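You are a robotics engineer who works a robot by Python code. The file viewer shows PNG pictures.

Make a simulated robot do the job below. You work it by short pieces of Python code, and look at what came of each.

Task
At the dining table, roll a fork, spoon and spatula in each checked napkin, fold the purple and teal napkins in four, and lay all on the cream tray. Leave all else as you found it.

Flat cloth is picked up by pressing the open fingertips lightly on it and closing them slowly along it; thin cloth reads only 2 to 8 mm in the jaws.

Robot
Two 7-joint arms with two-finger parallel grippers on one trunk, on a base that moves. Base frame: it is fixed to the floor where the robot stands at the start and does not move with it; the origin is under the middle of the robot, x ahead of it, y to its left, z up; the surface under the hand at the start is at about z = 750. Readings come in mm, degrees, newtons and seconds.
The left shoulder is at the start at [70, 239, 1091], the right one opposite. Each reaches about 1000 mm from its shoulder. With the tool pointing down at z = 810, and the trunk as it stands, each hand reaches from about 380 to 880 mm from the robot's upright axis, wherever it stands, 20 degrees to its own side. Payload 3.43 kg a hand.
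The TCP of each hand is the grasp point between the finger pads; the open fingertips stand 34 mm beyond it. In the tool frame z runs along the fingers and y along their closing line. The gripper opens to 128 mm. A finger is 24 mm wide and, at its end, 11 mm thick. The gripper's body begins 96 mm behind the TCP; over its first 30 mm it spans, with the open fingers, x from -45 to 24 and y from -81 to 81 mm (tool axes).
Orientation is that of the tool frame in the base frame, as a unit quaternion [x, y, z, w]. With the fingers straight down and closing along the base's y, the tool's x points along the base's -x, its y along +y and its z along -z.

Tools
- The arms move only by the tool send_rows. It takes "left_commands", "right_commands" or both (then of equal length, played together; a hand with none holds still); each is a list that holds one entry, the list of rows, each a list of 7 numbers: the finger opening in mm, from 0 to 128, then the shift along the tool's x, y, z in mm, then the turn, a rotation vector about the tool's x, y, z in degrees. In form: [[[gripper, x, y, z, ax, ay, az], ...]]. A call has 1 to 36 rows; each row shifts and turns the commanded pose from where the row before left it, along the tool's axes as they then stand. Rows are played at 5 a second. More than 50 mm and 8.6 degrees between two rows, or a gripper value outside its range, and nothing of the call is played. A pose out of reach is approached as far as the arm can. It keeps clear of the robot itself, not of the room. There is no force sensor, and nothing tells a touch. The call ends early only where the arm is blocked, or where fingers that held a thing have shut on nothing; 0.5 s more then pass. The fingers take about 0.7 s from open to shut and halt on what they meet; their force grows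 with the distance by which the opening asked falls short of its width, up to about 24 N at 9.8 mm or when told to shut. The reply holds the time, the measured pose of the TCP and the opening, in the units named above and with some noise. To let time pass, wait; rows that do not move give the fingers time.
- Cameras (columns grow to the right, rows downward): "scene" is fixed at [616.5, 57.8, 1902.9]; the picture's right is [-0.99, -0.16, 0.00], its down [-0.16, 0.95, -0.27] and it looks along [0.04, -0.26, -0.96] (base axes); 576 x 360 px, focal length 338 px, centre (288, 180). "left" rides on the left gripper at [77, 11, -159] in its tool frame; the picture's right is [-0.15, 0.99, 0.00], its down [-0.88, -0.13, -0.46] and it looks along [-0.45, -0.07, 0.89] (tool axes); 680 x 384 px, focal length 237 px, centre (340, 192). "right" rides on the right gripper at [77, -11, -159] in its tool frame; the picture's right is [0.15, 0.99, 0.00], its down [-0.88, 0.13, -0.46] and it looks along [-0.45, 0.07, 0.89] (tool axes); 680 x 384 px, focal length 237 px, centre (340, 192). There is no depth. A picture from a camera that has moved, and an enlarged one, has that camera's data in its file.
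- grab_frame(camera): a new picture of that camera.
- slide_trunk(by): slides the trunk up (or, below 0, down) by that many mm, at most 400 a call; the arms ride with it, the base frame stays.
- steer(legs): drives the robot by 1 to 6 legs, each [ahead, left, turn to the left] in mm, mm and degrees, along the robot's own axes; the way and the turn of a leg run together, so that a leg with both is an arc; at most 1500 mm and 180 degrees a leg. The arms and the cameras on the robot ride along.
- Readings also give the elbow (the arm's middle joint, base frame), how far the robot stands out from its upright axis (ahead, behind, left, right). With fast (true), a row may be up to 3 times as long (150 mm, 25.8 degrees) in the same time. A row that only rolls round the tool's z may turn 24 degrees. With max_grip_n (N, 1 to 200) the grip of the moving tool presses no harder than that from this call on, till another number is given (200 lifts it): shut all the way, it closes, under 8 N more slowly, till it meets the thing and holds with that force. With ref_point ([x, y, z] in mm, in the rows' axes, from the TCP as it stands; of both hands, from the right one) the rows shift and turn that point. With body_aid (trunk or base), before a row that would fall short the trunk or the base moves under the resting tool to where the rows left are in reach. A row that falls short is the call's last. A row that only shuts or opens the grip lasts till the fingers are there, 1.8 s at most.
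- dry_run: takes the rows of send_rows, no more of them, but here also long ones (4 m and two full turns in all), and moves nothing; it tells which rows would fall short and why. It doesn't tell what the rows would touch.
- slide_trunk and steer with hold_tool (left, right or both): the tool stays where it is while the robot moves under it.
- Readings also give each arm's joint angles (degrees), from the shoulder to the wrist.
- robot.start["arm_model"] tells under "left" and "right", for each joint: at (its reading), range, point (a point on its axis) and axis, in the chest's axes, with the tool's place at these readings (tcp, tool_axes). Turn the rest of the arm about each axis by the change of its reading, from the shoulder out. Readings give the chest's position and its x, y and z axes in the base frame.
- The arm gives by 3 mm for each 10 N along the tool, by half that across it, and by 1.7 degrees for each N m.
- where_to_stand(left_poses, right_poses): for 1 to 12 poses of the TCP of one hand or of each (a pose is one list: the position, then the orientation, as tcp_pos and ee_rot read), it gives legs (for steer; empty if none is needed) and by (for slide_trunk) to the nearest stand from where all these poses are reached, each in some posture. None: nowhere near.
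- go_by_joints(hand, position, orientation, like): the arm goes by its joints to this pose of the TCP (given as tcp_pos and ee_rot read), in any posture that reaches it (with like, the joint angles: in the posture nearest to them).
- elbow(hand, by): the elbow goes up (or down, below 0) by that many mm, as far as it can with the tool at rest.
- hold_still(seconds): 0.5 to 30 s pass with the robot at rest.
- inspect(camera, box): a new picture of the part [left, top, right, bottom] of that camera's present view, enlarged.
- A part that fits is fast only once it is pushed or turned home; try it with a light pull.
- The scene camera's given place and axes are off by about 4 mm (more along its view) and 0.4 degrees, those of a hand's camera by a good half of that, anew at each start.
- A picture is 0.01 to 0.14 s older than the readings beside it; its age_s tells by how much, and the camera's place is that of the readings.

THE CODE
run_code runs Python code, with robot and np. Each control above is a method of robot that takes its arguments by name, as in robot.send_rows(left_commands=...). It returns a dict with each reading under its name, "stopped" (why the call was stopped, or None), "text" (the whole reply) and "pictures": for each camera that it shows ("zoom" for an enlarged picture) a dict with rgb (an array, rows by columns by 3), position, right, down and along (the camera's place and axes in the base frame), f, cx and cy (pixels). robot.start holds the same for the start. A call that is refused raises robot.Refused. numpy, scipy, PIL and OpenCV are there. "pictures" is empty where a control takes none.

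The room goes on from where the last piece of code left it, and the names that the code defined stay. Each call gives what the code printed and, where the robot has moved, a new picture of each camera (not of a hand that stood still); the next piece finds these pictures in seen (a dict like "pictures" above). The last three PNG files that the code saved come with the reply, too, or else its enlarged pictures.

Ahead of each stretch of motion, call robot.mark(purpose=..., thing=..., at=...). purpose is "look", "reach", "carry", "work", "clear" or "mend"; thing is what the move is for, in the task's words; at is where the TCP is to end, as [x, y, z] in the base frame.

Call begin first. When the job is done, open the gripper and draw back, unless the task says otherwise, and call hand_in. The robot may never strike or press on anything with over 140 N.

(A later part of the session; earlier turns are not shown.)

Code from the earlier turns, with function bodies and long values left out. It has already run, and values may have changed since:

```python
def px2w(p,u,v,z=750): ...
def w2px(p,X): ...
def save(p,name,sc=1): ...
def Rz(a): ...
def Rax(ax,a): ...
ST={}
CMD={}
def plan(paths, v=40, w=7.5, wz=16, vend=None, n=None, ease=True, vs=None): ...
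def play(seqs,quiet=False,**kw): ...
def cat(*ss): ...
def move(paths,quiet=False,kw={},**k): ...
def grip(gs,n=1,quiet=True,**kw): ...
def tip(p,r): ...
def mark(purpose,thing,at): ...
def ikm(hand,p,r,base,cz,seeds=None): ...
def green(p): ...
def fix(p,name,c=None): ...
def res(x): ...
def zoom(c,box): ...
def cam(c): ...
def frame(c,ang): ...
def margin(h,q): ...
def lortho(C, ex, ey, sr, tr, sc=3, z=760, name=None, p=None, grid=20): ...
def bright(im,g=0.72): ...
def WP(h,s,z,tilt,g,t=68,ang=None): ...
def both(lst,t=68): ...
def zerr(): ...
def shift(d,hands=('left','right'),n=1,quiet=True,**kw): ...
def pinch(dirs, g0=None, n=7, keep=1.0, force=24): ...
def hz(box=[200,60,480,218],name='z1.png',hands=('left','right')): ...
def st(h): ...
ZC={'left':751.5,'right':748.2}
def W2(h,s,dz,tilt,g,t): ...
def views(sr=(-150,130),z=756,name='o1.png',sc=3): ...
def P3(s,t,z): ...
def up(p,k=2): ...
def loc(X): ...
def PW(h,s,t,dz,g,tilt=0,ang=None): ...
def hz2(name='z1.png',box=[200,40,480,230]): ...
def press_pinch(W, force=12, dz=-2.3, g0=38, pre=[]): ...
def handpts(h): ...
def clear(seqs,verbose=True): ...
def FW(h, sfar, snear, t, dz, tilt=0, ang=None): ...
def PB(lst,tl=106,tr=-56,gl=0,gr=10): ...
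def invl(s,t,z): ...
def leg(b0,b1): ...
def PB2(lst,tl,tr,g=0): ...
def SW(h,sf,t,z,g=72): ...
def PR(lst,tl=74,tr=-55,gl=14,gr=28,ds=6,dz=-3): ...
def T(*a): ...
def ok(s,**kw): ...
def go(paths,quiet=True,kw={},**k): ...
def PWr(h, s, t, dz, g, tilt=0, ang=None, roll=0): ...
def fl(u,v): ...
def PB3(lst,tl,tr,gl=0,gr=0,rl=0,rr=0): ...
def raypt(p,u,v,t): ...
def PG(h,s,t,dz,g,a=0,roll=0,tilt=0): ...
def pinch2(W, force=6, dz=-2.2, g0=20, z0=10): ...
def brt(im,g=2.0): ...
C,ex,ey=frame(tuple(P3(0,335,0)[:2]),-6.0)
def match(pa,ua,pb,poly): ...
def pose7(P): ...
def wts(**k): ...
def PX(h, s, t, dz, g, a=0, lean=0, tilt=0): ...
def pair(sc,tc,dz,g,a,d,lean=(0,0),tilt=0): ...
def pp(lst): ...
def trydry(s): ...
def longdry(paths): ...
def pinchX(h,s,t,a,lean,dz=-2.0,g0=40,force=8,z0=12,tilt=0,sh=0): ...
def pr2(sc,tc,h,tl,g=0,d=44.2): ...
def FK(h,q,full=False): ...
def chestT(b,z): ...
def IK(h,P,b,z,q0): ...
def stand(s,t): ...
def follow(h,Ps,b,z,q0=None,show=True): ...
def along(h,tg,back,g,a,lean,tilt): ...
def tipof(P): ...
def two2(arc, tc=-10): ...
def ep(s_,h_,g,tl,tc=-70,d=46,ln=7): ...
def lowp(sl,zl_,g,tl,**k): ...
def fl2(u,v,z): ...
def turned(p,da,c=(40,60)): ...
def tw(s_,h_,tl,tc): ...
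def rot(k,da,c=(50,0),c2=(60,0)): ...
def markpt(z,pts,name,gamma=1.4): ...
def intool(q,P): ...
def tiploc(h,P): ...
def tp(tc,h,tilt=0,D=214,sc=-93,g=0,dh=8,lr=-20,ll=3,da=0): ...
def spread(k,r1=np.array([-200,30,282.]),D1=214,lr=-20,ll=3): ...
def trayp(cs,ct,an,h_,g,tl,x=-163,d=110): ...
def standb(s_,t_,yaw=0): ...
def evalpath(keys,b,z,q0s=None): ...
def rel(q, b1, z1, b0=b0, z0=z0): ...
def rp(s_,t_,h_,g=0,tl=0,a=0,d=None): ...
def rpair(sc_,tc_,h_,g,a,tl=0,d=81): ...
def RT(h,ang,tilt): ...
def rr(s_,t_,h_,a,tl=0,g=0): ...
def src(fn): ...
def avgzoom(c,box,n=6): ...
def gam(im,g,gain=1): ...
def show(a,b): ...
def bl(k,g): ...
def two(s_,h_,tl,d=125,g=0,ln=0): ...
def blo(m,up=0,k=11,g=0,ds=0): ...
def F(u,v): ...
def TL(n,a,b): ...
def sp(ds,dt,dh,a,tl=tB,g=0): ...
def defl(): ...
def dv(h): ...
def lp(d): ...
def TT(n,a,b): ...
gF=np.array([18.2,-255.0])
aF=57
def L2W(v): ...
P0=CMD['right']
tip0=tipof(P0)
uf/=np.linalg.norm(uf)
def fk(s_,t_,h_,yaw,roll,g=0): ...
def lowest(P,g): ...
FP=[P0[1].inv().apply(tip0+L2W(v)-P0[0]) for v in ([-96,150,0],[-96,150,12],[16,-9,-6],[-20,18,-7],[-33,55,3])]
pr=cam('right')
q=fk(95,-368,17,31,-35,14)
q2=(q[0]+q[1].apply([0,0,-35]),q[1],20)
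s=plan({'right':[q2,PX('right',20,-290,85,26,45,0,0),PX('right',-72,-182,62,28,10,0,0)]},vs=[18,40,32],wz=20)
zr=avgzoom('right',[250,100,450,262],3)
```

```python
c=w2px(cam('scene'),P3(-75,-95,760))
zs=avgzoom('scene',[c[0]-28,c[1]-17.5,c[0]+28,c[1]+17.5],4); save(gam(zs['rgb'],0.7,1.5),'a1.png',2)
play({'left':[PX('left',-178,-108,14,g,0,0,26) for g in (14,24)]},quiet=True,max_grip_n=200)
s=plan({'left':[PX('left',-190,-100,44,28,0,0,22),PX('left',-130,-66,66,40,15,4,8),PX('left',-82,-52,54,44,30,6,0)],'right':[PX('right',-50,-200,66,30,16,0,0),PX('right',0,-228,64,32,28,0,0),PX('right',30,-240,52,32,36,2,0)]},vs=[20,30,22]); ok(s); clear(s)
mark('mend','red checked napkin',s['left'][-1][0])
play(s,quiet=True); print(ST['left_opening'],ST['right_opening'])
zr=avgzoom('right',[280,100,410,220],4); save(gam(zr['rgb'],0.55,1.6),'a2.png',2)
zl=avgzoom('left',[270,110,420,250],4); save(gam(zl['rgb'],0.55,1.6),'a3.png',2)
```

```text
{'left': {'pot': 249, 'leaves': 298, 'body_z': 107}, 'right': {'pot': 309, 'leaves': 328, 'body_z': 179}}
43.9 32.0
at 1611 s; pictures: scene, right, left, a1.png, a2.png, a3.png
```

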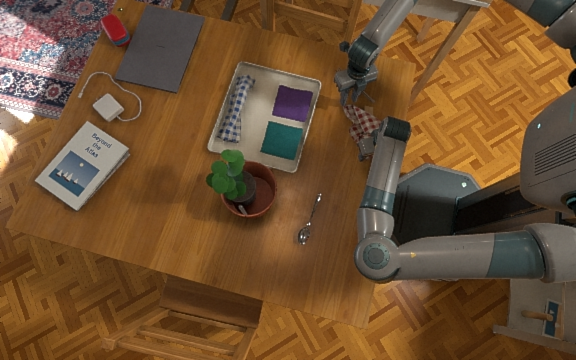

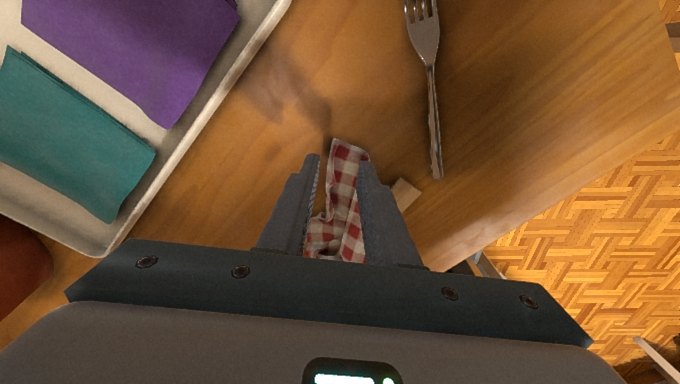

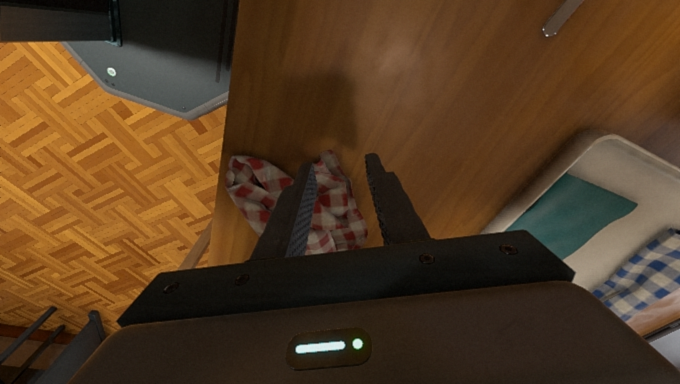

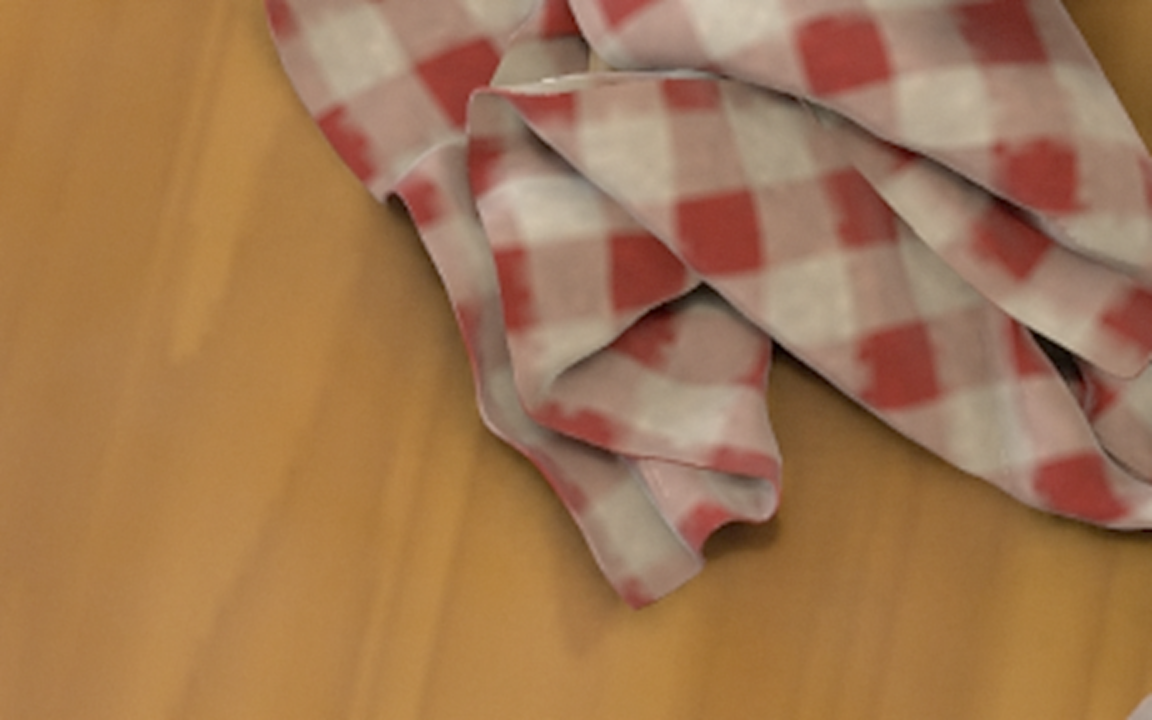

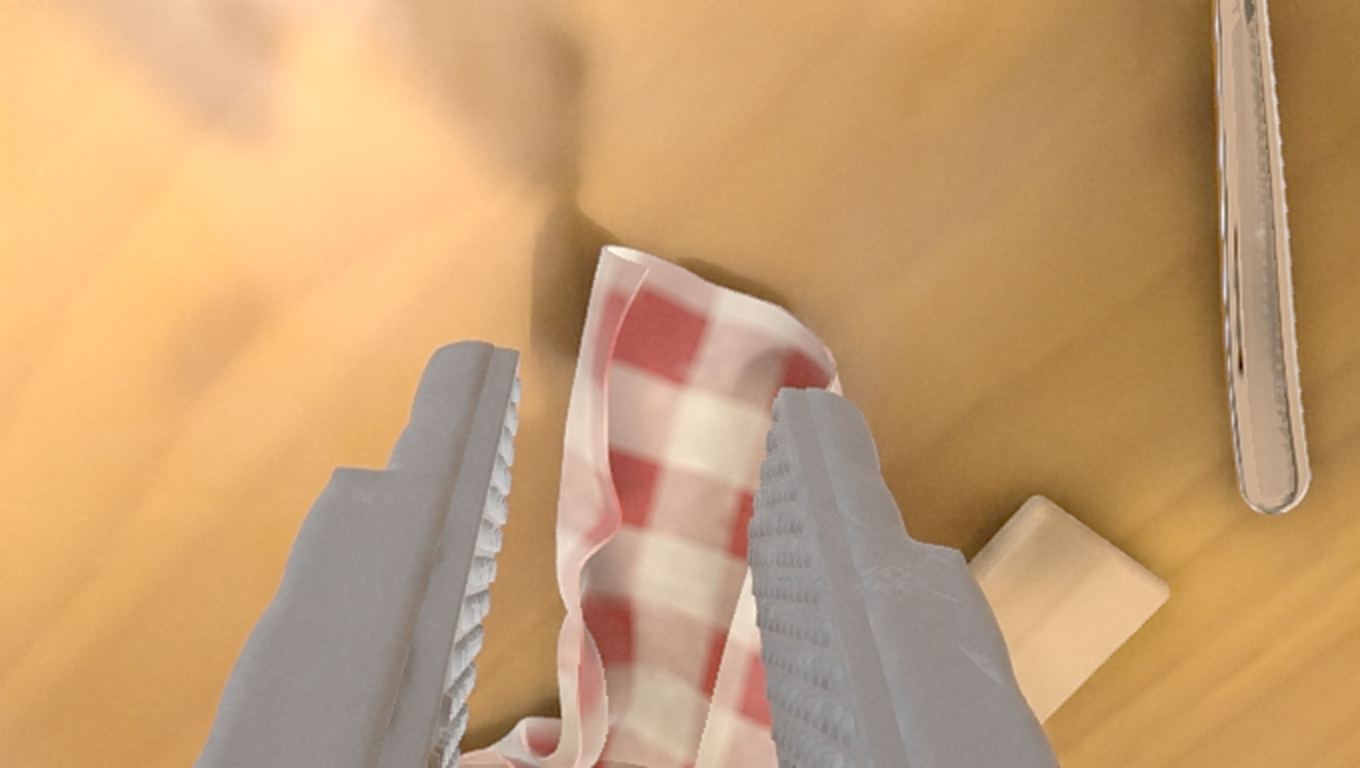

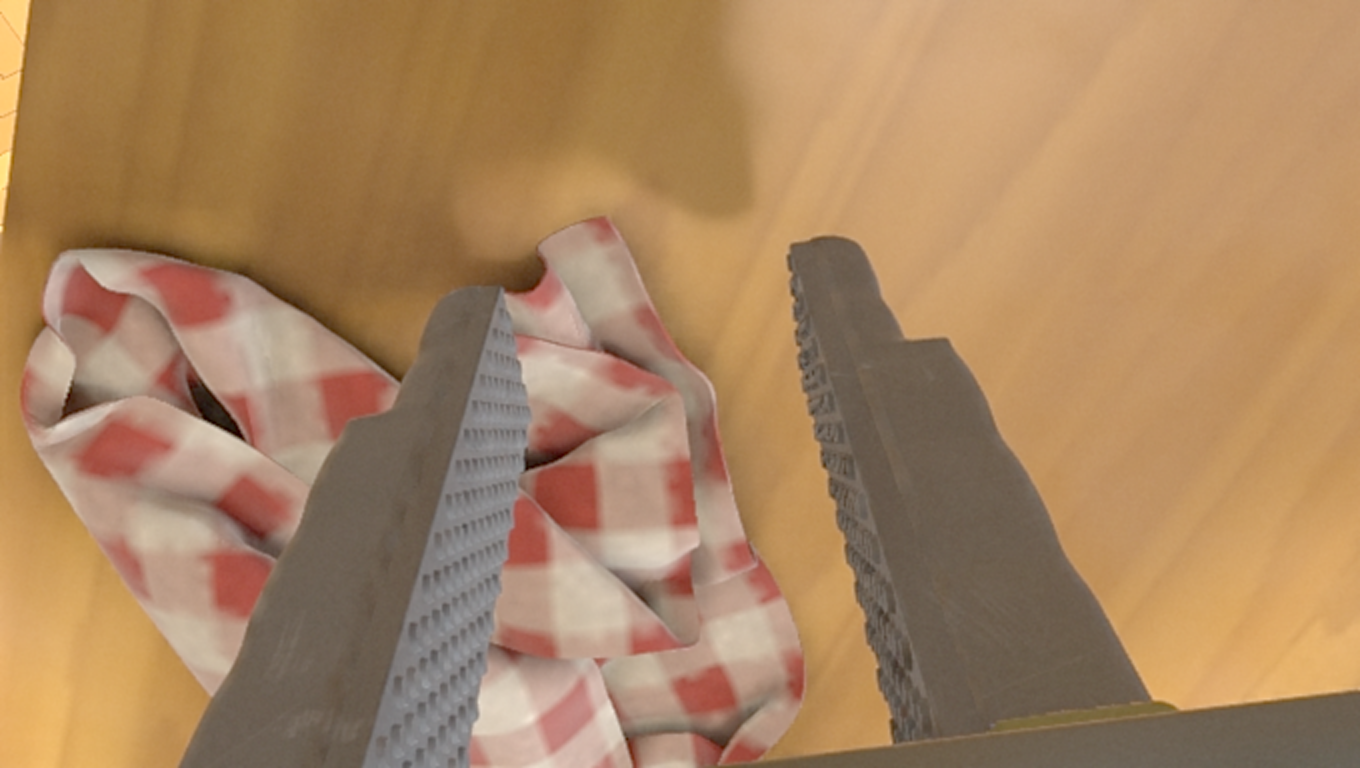

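```python
TL('corner',(637,607),(607,217)); TL('p2',(702,565),(540,247)); TL('edge bend',(485,420),(713,387)); TL('rim',(530,415),(680,392))
for z_ in (752,758,764):
    print(z_,[loc(px2w(zl,u/2,v/2,z_)) for u,v in ((607,217),(540,247),(660,322),(590,345))])
for z_ in (752,762,772):
    print(z_,[loc(px2w(zr,u/2,v/2,z_)) for u,v in ((650,268),(603,246),(570,420),(608,420),(760,300))])
```

```text
corner [-90.3 -53.2  15.7] [0.3 0.3]
p2 [-99.8 -63.9  14.6] [0.2 0.2]
edge bend [-57.8 -79.9  15.3] [0.1 0.1]
rim [-64.6 -81.1  19.7] [0.1 0.1]
752 [array([-88.5, -59. ,   2. ]), array([-98.7, -69.7,   2. ]), array([-70.4, -76.7,   2. ]), array([-82. , -86.8,   2. ])]
758 [array([-89.3, -56.6,   8. ]), array([-99.2, -67. ,   8. ]), array([-71.6, -73.8,   8. ]), array([-82.9, -83.7,   8. ])]
764 [array([-90.1, -54.2,  14. ]), array([-99.8, -64.4,  14. ]), array([-72.8, -71. ,  14. ]), array([-83.9, -80.6,  14. ])]
752 [array([  35.8, -249.2,    2. ]), array([  43.6, -246.6,    2. ]), array([  27.2, -221.3,    2. ]), array([  22.7, -225.7,    2. ]), array([  19.6, -257.8,    2. ])]
762 [array([  37.9, -251.5,   12. ]), array([  45.4, -248.9,   12. ]), array([  29.7, -224.7,   12. ]), array([  25.4, -229. ,   12. ]), array([  22.4, -259.7,   12. ])]
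772 [array([  40. , -253.7,   22. ]), array([  47.1, -251.3,   22. ]), array([  32.2, -228.2,   22. ]), array([  28. , -232.3,   22. ]), array([  25.2, -261.6,   22. ])]
at 1611 s; pictures: none, as the robot has not moved
```

```python
def sd(a): return np.array([np.cos(np.radians(a)),np.sin(np.radians(a))])
cl=np.array([-83.7,-61.7]); cr=np.array([37,-242.]); al,ar=46,33
s1=plan({'left':[PX('left',*cl,26,24,al-4,1),PX('left',*cl,6,22,al),PX('left',*cl,-2.0,22,al)],'right':[PX('right',*cr,34,26,ar),PX('right',*cr,12,24,ar),PX('right',*cr,3.5,24,ar)]},vs=[18,11,5])
gs=[22,18,14,10,6,0,0]
s2={'left':[PX('left',*(cl-sd(al)*(22-max(g,4))/2),-2.0,g,al) for g in gs],'right':[PX('right',*cr,3.5,g,ar) for g in gs]}
mark('mend','red checked napkin',s1['left'][-1][0])
play(ok(cat(s1,s2)),quiet=True,max_grip_n=10); print(zerr(),ST['left_opening'],ST['right_opening'])
cl2=cl-sd(al)*9
if min(ST['left_opening'],ST['right_opening'])>1.2:
    s=plan({'left':[PX('left',cl2[0]+1,cl2[1]+3,14,0,al),PX('left',-70,-35,70,0,32)],'right':[PX('right',*cr,16,0,ar),PX('right',28,-245,70,0,24)]},vs=[8,16]); ok(s)
    play(s,quiet=True); print(ST['left_opening'],ST['right_opening'])
zr=avgzoom('right',[250,100,450,262],2); save(gam(zr['rgb'],0.55,1.6),'a2.png',2)
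zl=avgzoom('left',[230,110,450,262],2); save(gam(zl['rgb'],0.55,1.6),'a3.png',2)
```

```text
{'left': (np.float64(752.0), np.float64(2.5)), 'right': (np.float64(751.4), np.float64(-0.3))} 1.7 1.7
1.7 1.7
at 1616 s; pictures: scene, right, left, a2.png, a3.png
```

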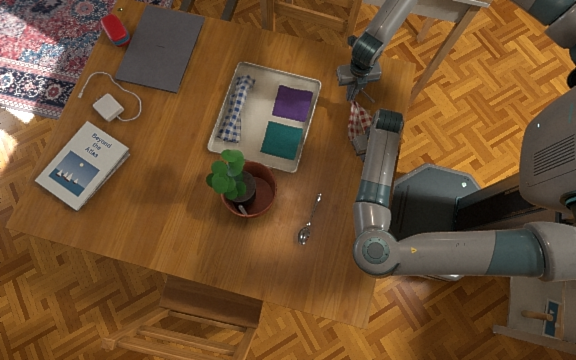

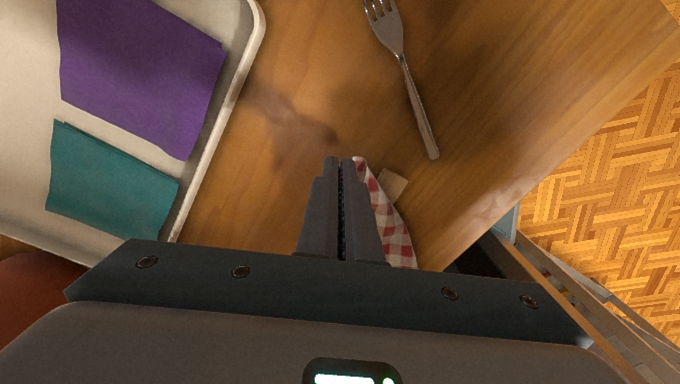

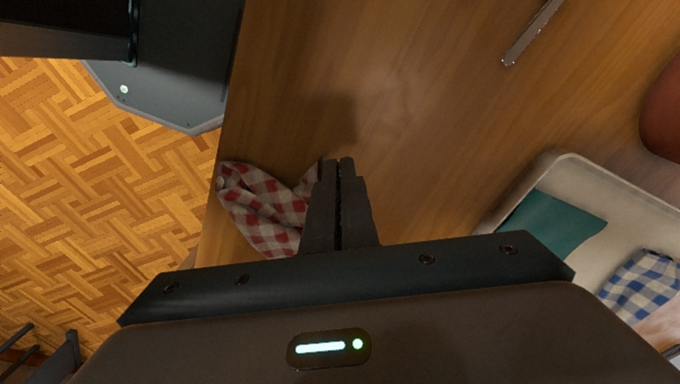

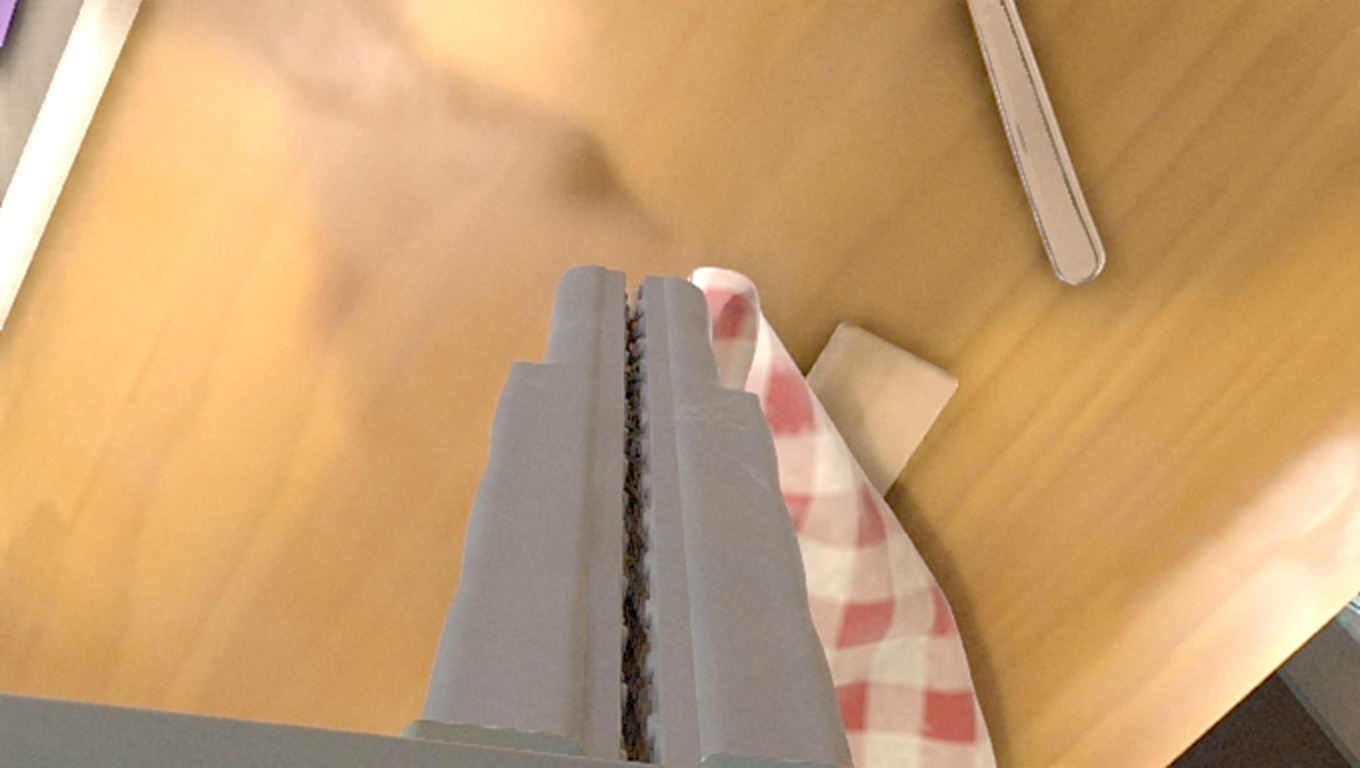

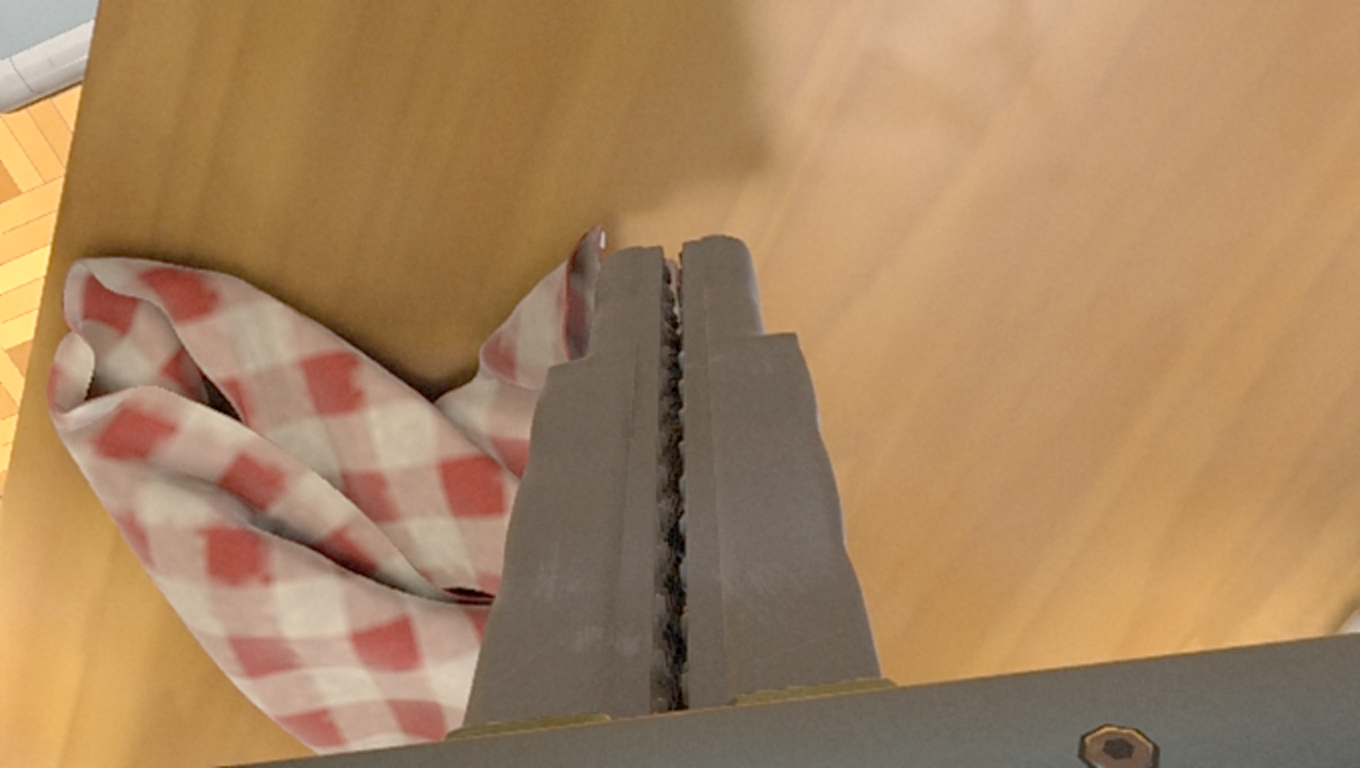

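```python
tcN=-58
way=[pair(-5,-120,150,0,16,121,(0,0),4),pair(40,-80,250,0,5,124,(0,0),12),pair(85,tcN,312,0,0,126,(0,0),18)]
s=plan(pp(way),vs=[28,32,26]); ok(s); c=clear(s); assert c['left']['leaves']>25 and c['left']['pot']>25
mark('mend','red checked napkin',s['left'][-1][0])
play(s,quiet=True); print(ST['left_opening'],ST['right_opening']); defl()
zr=avgzoom('right',[200,60,480,262],1); save(gam(zr['rgb'],0.55,1.6),'a2.png',2)
zl=avgzoom('left',[200,60,480,262],1); save(gam(zl['rgb'],0.55,1.6),'a3.png',2)
zs=zoom('scene',[280,60,400,180]); save(gam(zs['rgb'],0.7,1.5),'a1.png',2)
```

```text
{'left': {'pot': 200, 'leaves': 159, 'body_z': 215}, 'right': {'pot': 327, 'leaves': 311, 'body_z': 211}}
1.7 1.7
left defl s,t,z [-0.9 -1.1  0.2] rot [ 0.07 -0.01 -0.14]
right defl s,t,z [-0.9 -1.8  0.5] rot [-0.13 -0.32 -0.01]
at 1621 s; pictures: scene, right, left, a2.png, a3.png, a1.png
```

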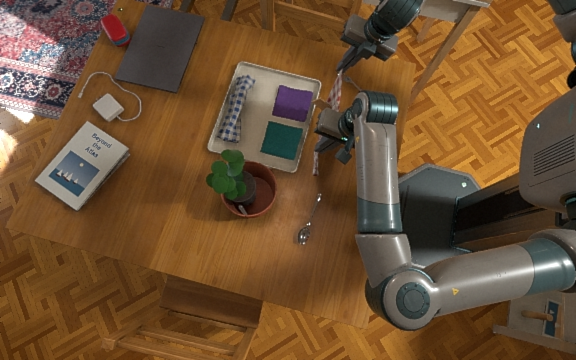

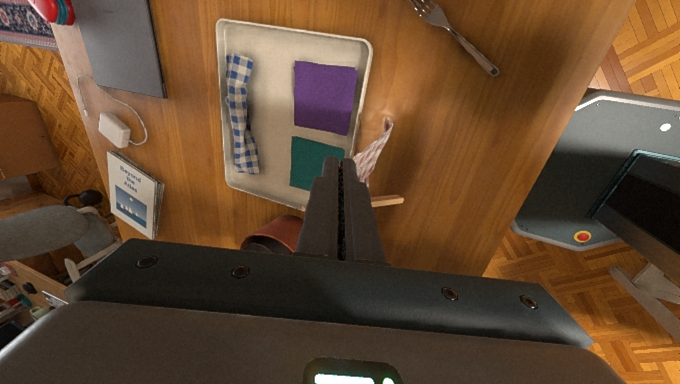

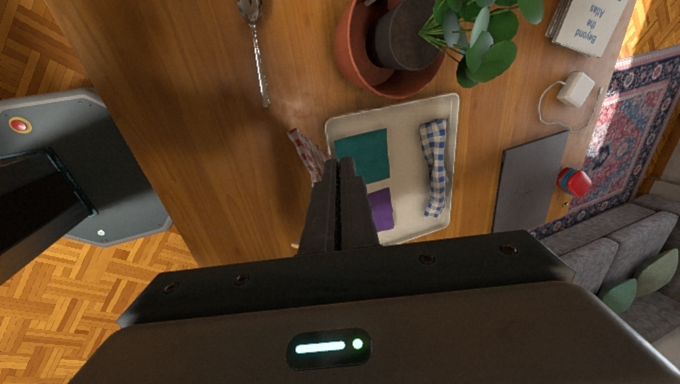

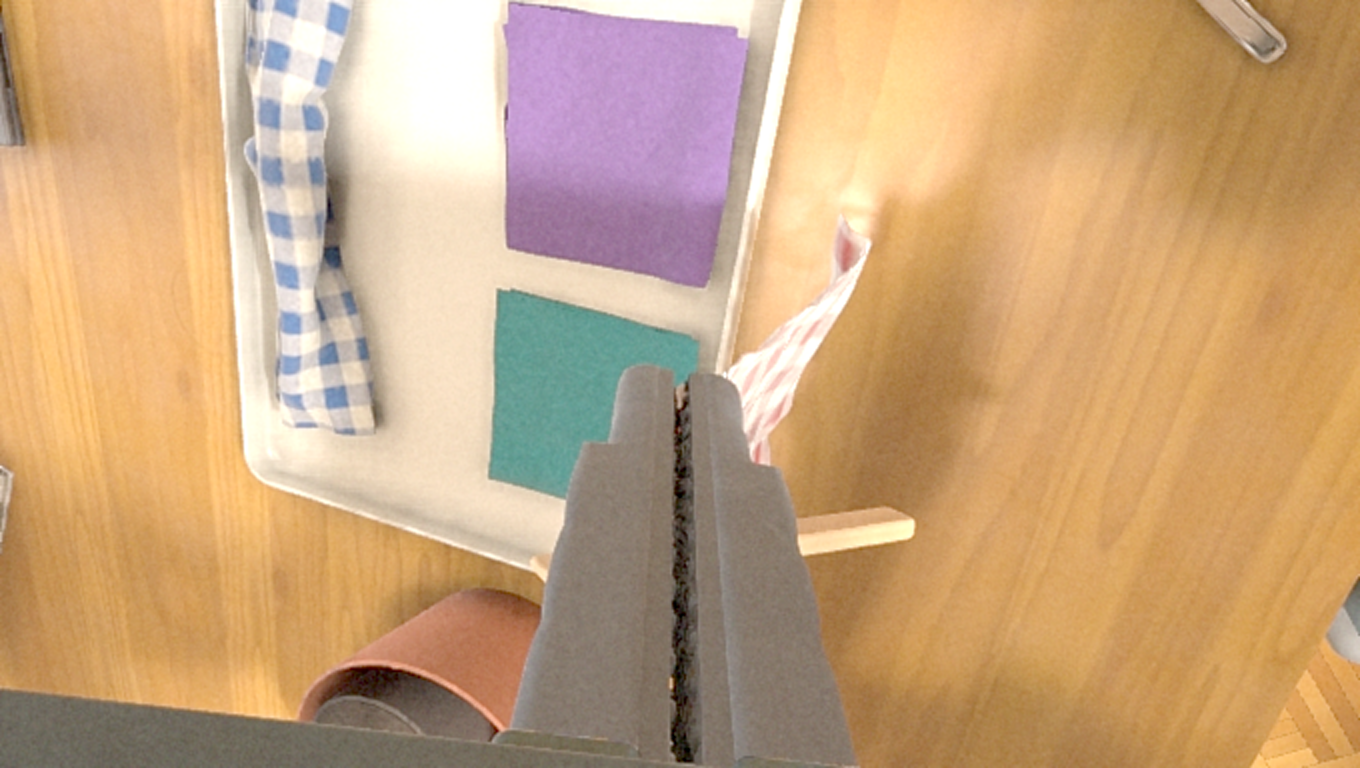

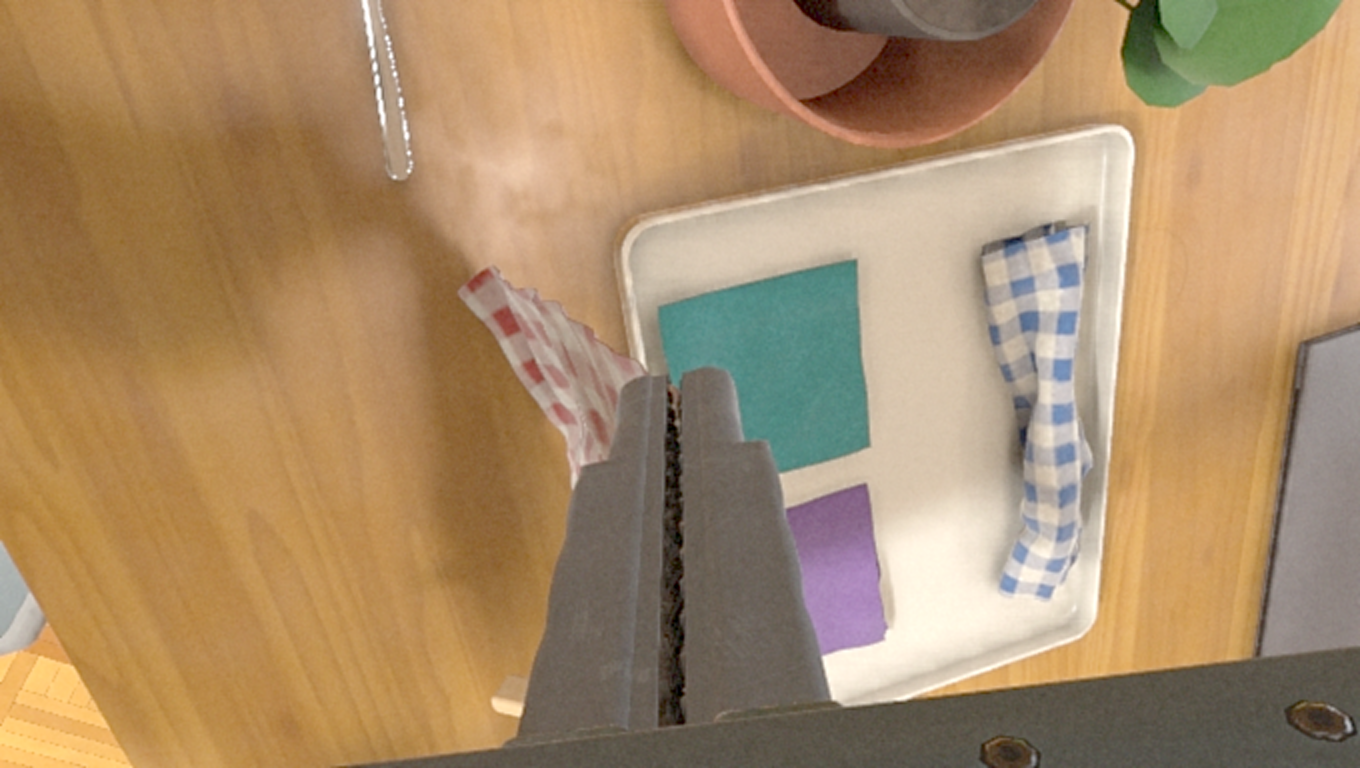

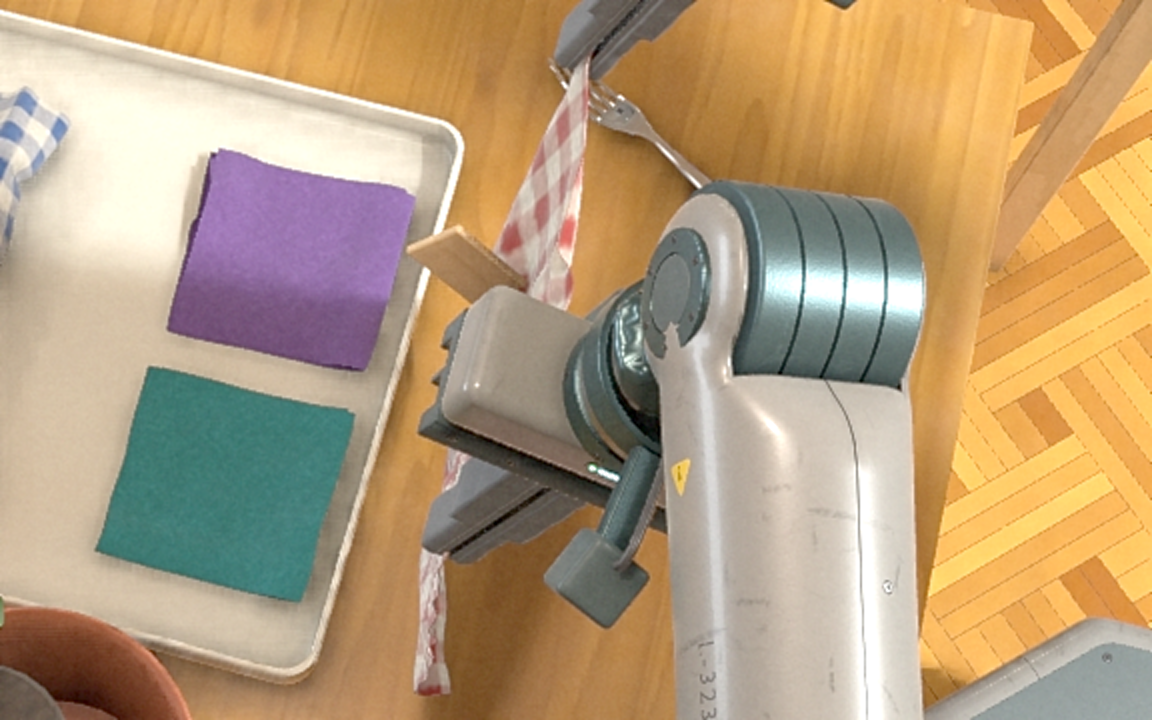

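```python
TL('bottom left a',(416,692),(497,266)); TL('bottom left b',(450,694),(458,292))
print([loc(px2w(zr,843/2,214/2,z_)) for z_ in (770,790,810)])
print([loc(px2w(zr,912/2,522/2,z_)) for z_ in (820,850,880)],[loc(px2w(zl,495/2,700/2,z_)) for z_ in (820,850,880)])
zl2=zoom('left',[280,120,330,175]); save(gam(zl2['rgb'],0.55,1.6),'a3.png',2)
zr2=zoom('right',[355,105,405,165]); save(gam(zr2['rgb'],0.7,1.2),'a2.png',2)
```

```text
bottom left a [78.5 56.9 30.5] [2.5 2.5]
bottom left b [58.2 41.4 -6.2] [2.9 2.9]
[array([  93.6, -197.2,   20. ]), array([  91.1, -199.9,   40. ]), array([  88.6, -202.6,   60. ])]
[array([ 19.7, -66.5,  70. ]), array([ 20.7, -80.2, 100. ]), array([ 21.7, -94. , 130. ])] [array([  14.3, -168.1,   70. ]), array([  15.8, -146.5,  100. ]), array([  17.4, -124.9,  130. ])]
at 1623 s; pictures: a3.png, a2.png
```

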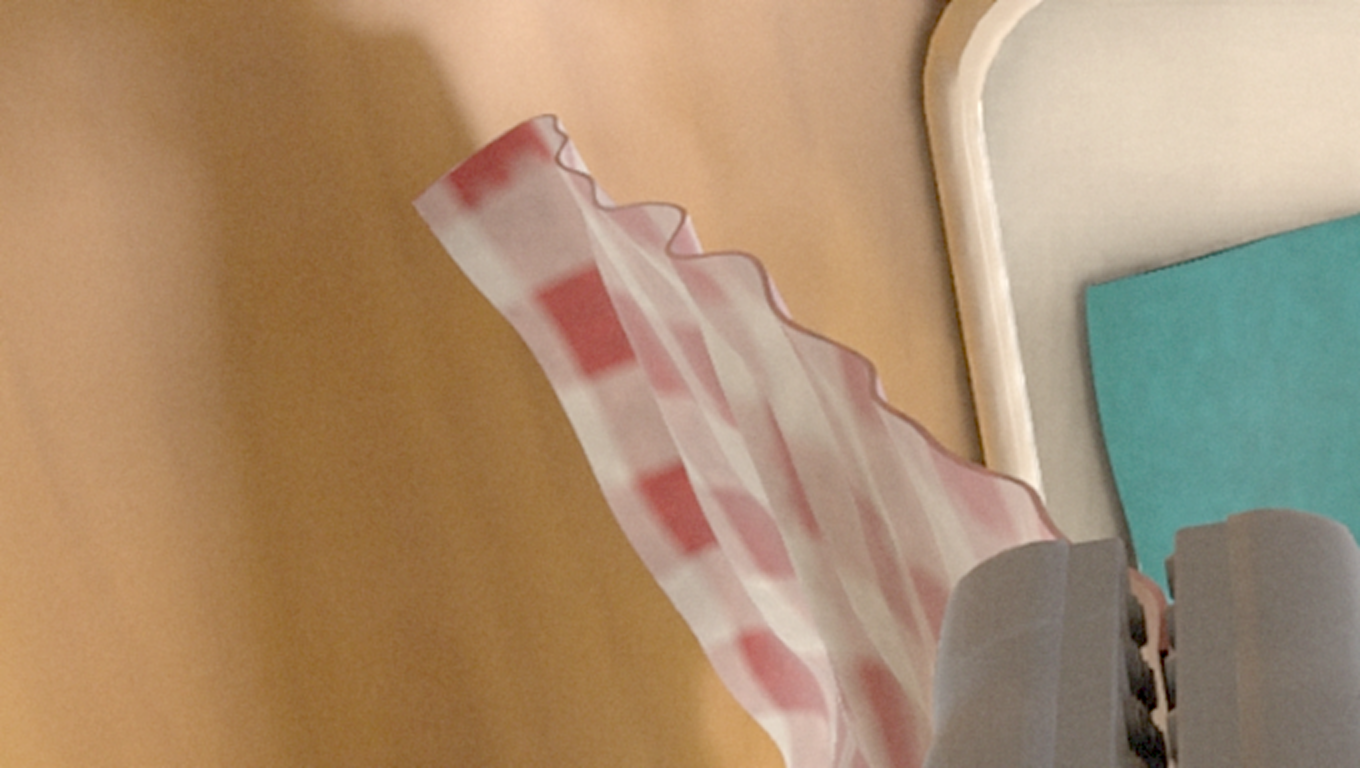

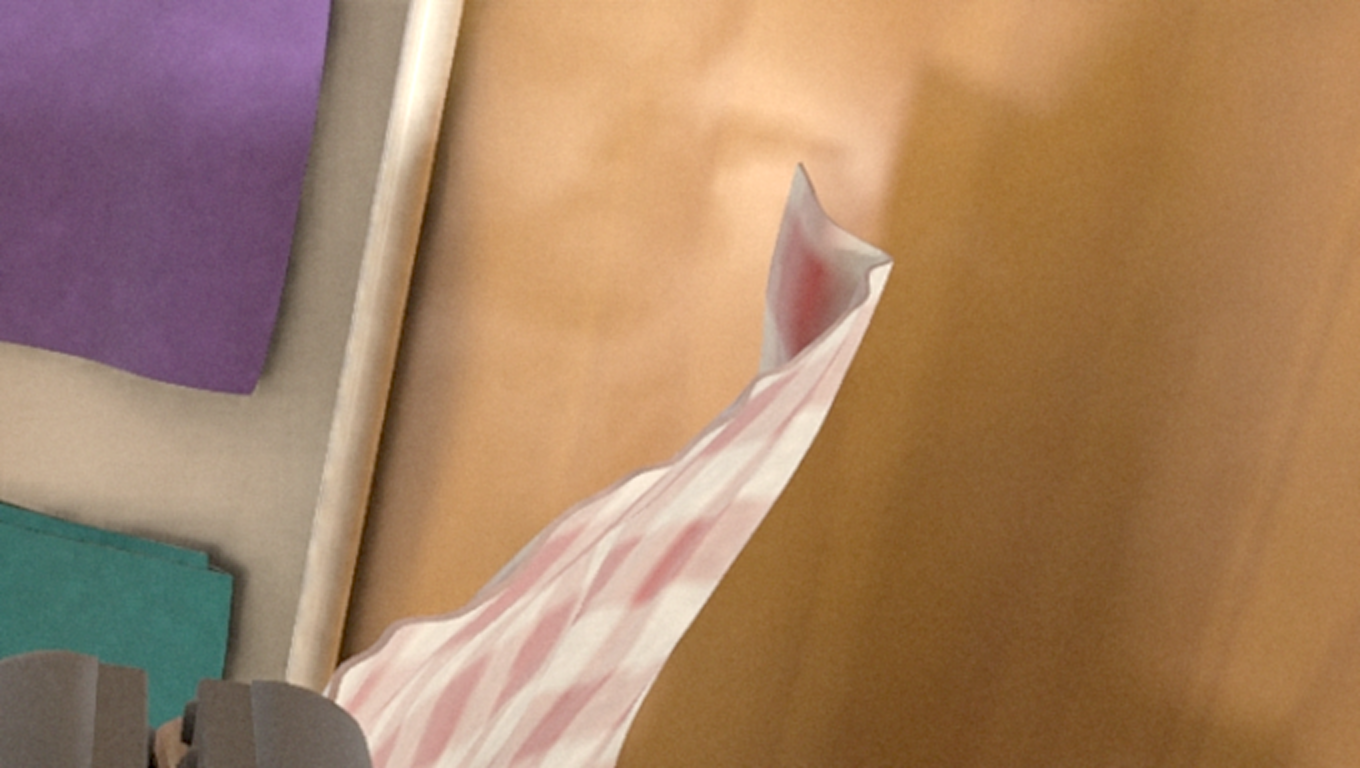

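```python
way=[pair(s_,tcN,h_,0,0,d_,(0,0),tl) for s_,h_,tl,d_ in ((110,302,18,126),(108,280,18,126),(66,250,20,126),(5,198,22,126),(-58,135,24,127),(-120,70,26,127),(-160,28,26,128),(-174,9,26,128))]
s=plan(pp(way),vs=[14,12,20,26,28,26,20,10]); ok(s); c=clear(s); assert c['left']['leaves']>25 and c['left']['pot']>25
mark('mend','red checked napkin',s['left'][-1][0])
play(s,quiet=True); print(ST['left_opening'],ST['right_opening']); defl()
lortho(C,ex,ey,(-210,150),(-260,130),sc=2.8,z=753,name='a1.png')
zr=avgzoom('right',[120,100,420,262],1); save(gam(zr['rgb'],0.55,1.6),'a2.png',2)
```

```text
{'left': {'pot': 175, 'leaves': 130, 'body_z': 91}, 'right': {'pot': 323, 'leaves': 298, 'body_z': 87}}
1.7 1.7
left defl s,t,z [-0.1 -0.3  0.5] rot [ 0.16  0.22 -0.04]
right defl s,t,z [ 0.2 -1.7  0. ] rot [-0.35 -0.09 -0.07]
at 1628 s; pictures: scene, right, left, a1.png, a2.png
```

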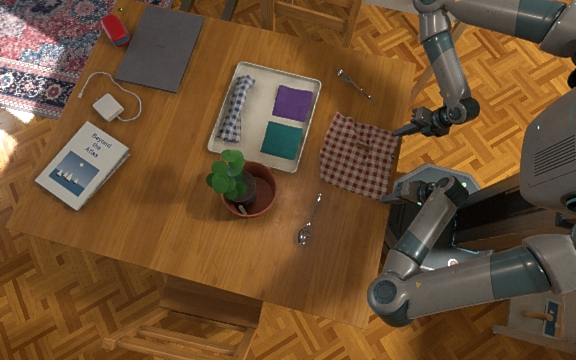

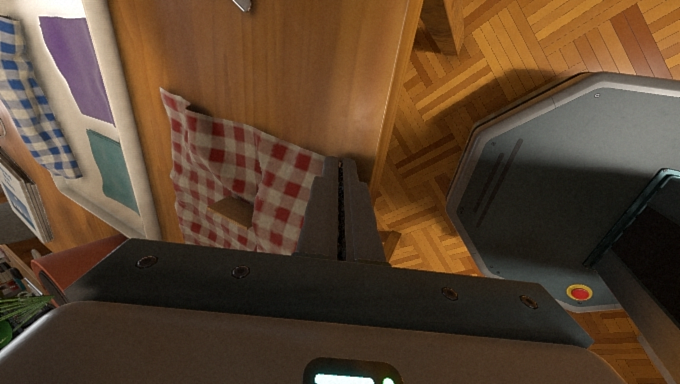

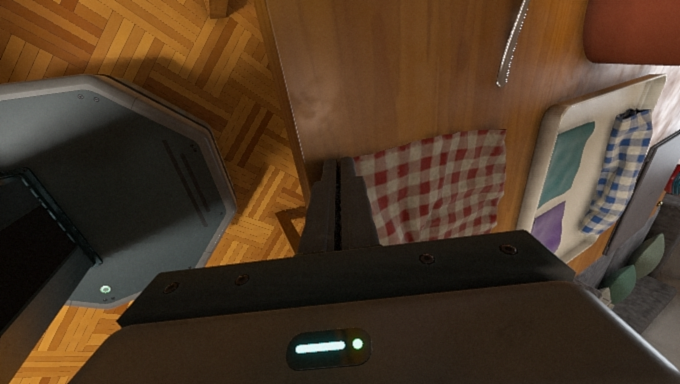

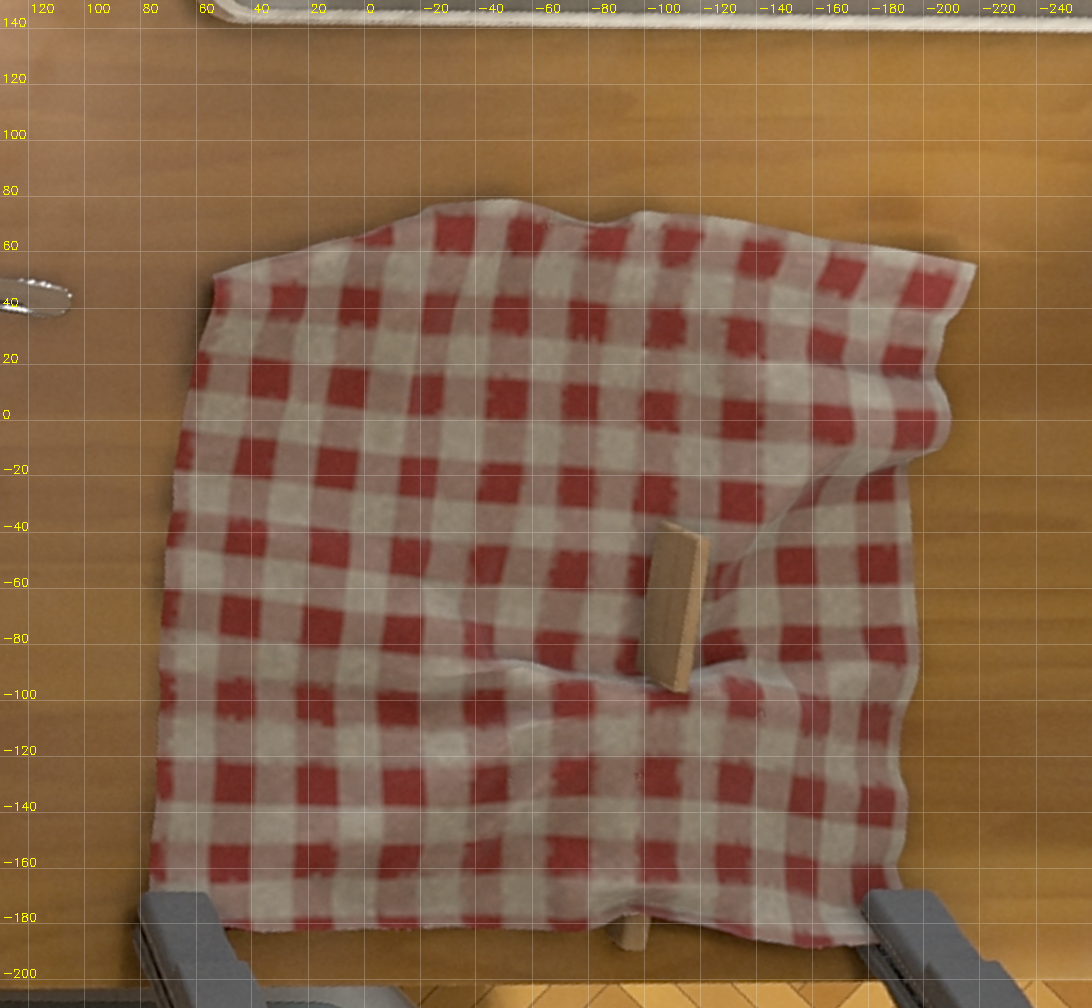

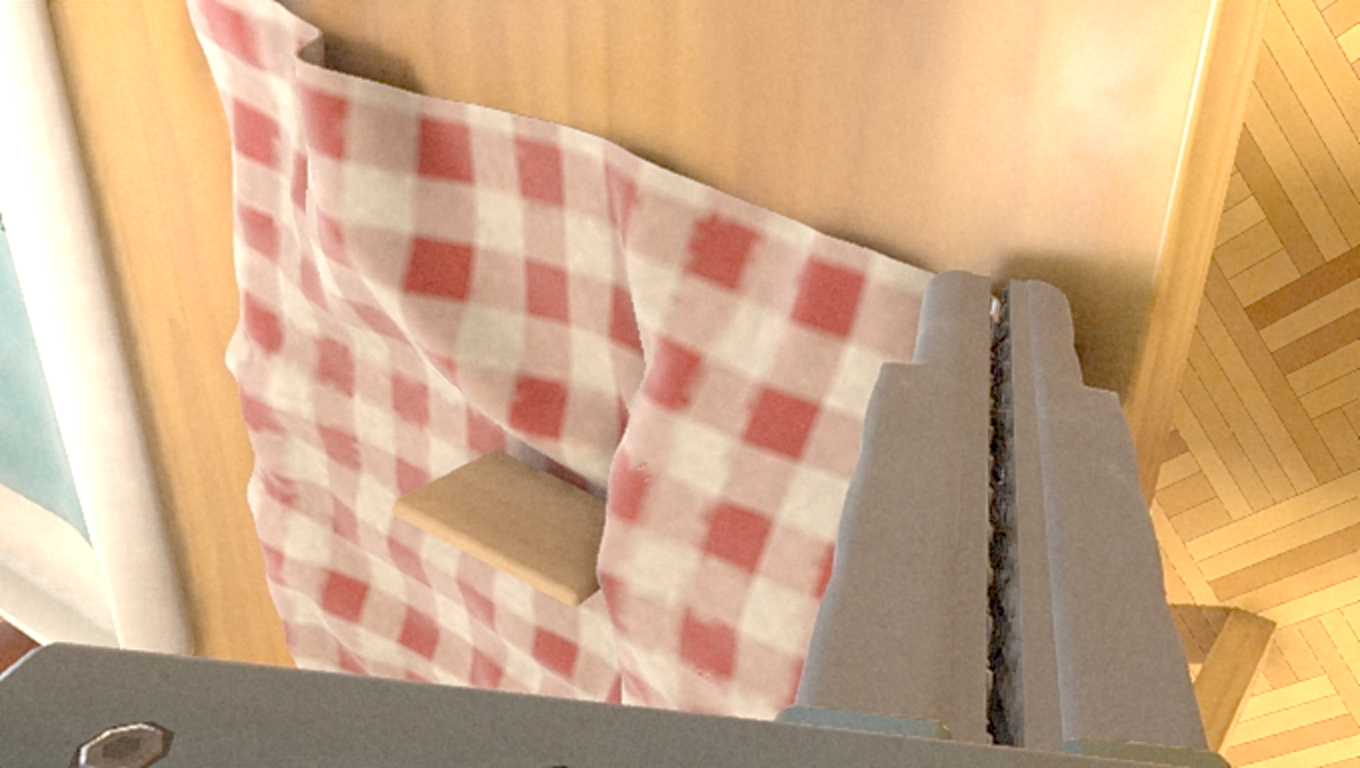

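```python
s={h:[pair(s_,tcN,h_,g,0,128,(0,0),26)[h] for s_,h_,g in ((-175,7,0),(-177,9,12),(-181,14,20))] for h in ('left','right')}
mark('mend','spatula',PX('right',-62,-104,50,24,90)[0])
play(ok(s),quiet=True,max_grip_n=200)
s=plan({'left':[PX('left',-190,74,44,24,0,0,20),PX('left',-110,110,72,28,0,0,8),PX('left',-30,140,76,30,0,0,0)],'right':[PX('right',-190,-188,44,24,4,0,20),PX('right',-120,-150,78,28,45,0,6),PX('right',-60,-104,62,28,86,0,0)]},vs=[18,32,24],wz=20); ok(s); clear(s)
play(s,quiet=True); print(ST['left_opening'],ST['right_opening'],ST['right_joint angles'])
zr=avgzoom('right',[250,110,440,262],3); save(gam(zr['rgb'],0.55,1.6),'a2.png',2)
c=w2px(cam('scene'),P3(-95,-100,760))
zs=avgzoom('scene',[c[0]-40,c[1]-25,c[0]+40,c[1]+25],3); save(gam(zs['rgb'],0.7,1.5),'a1.png',2)
```

```text
left hand would fall short: row 2 (row 2: joint 4 at its end (1 is at the shoulder); short by 10.0 mm and 1.0 degrees; another posture of the arm reaches the last pose; with body_aid the robot looks for a place from which the rows are in reach)
right hand would fall short: row 2 (row 2: joint 4 at its end (1 is at the shoulder); short by 7.0 mm and 1.0 degrees; another posture of the arm reaches the last pose; with body_aid the robot looks for a place from which the rows are in reach)
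Traceback (most recent call last):
  File "code517", line 4, in <module>
    s=plan({'left':[PX('left',-190,74,44,24,0,0,20),PX('left',-110,110,72,28,0,0,8),PX('left',-30,140,76,30,0,0,0)],'right':[PX('right',-190,-188,44,24,4,0,20),PX('right',-120,-150,78,28,45,0,6),PX('right',-60,-104,62,28,86,0,0)]},vs=[18,32,24],wz=20); ok(s); clear(s)
                                                                                                                                                                                                                                                             ~~^^^
  File "code149", line 5, in ok
    if 'short' in t or 'every row is in reach' not in t: print(t); raise RuntimeError('not in reach')
                                                                   ^^^^^^^^^^^^^^^^^^^^^^^^^^^^^^^^^^
RuntimeError: not in reach
at 1630 s; pictures: scene, right, left
```

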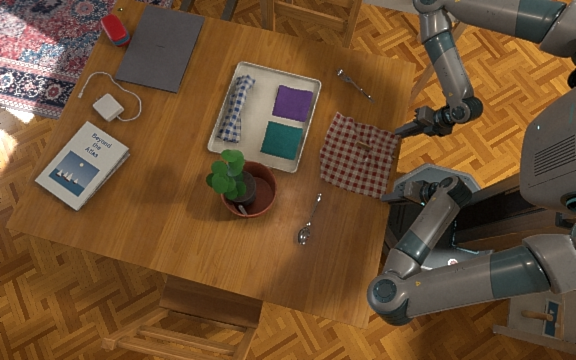

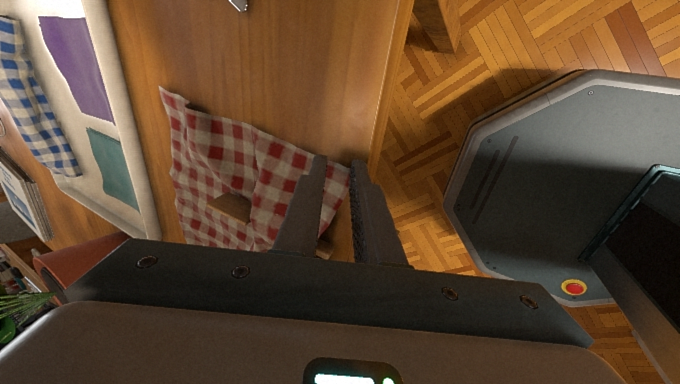

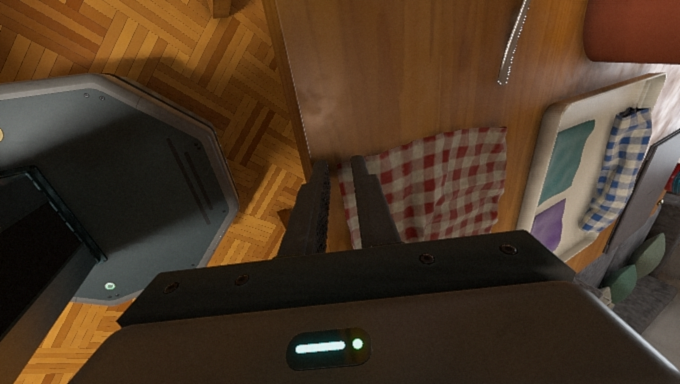

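```python
s=plan({'left':[PX('left',-181,74,42,24,0,0,13),PX('left',-110,110,72,28,0,0,4),PX('left',-30,140,76,30,0,0,0)],'right':[PX('right',-181,-188,42,24,2,0,13),PX('right',-120,-150,78,28,45,0,2),PX('right',-60,-104,62,28,86,0,0)]},vs=[16,32,24],wz=20); ok(s); clear(s)
play(s,quiet=True); print(ST['left_opening'],ST['right_opening'],ST['right_joint angles'])
zr=avgzoom('right',[250,110,440,262],3); save(gam(zr['rgb'],0.55,1.6),'a2.png',2)
c=w2px(cam('scene'),P3(-95,-100,760))
zs=avgzoom('scene',[c[0]-40,c[1]-25,c[0]+40,c[1]+25],3); save(gam(zs['rgb'],0.7,1.5),'a1.png',2)
```

```text
{'left': {'pot': 150, 'leaves': 208, 'body_z': 111}, 'right': {'pot': 271, 'leaves': 285, 'body_z': 108}}
28.7 25.7 [98.2, 15.0, -125.5, 108.8, 86.6, -56.1, -83.5]
at 1633 s; pictures: scene, right, left, a2.png, a1.png
```

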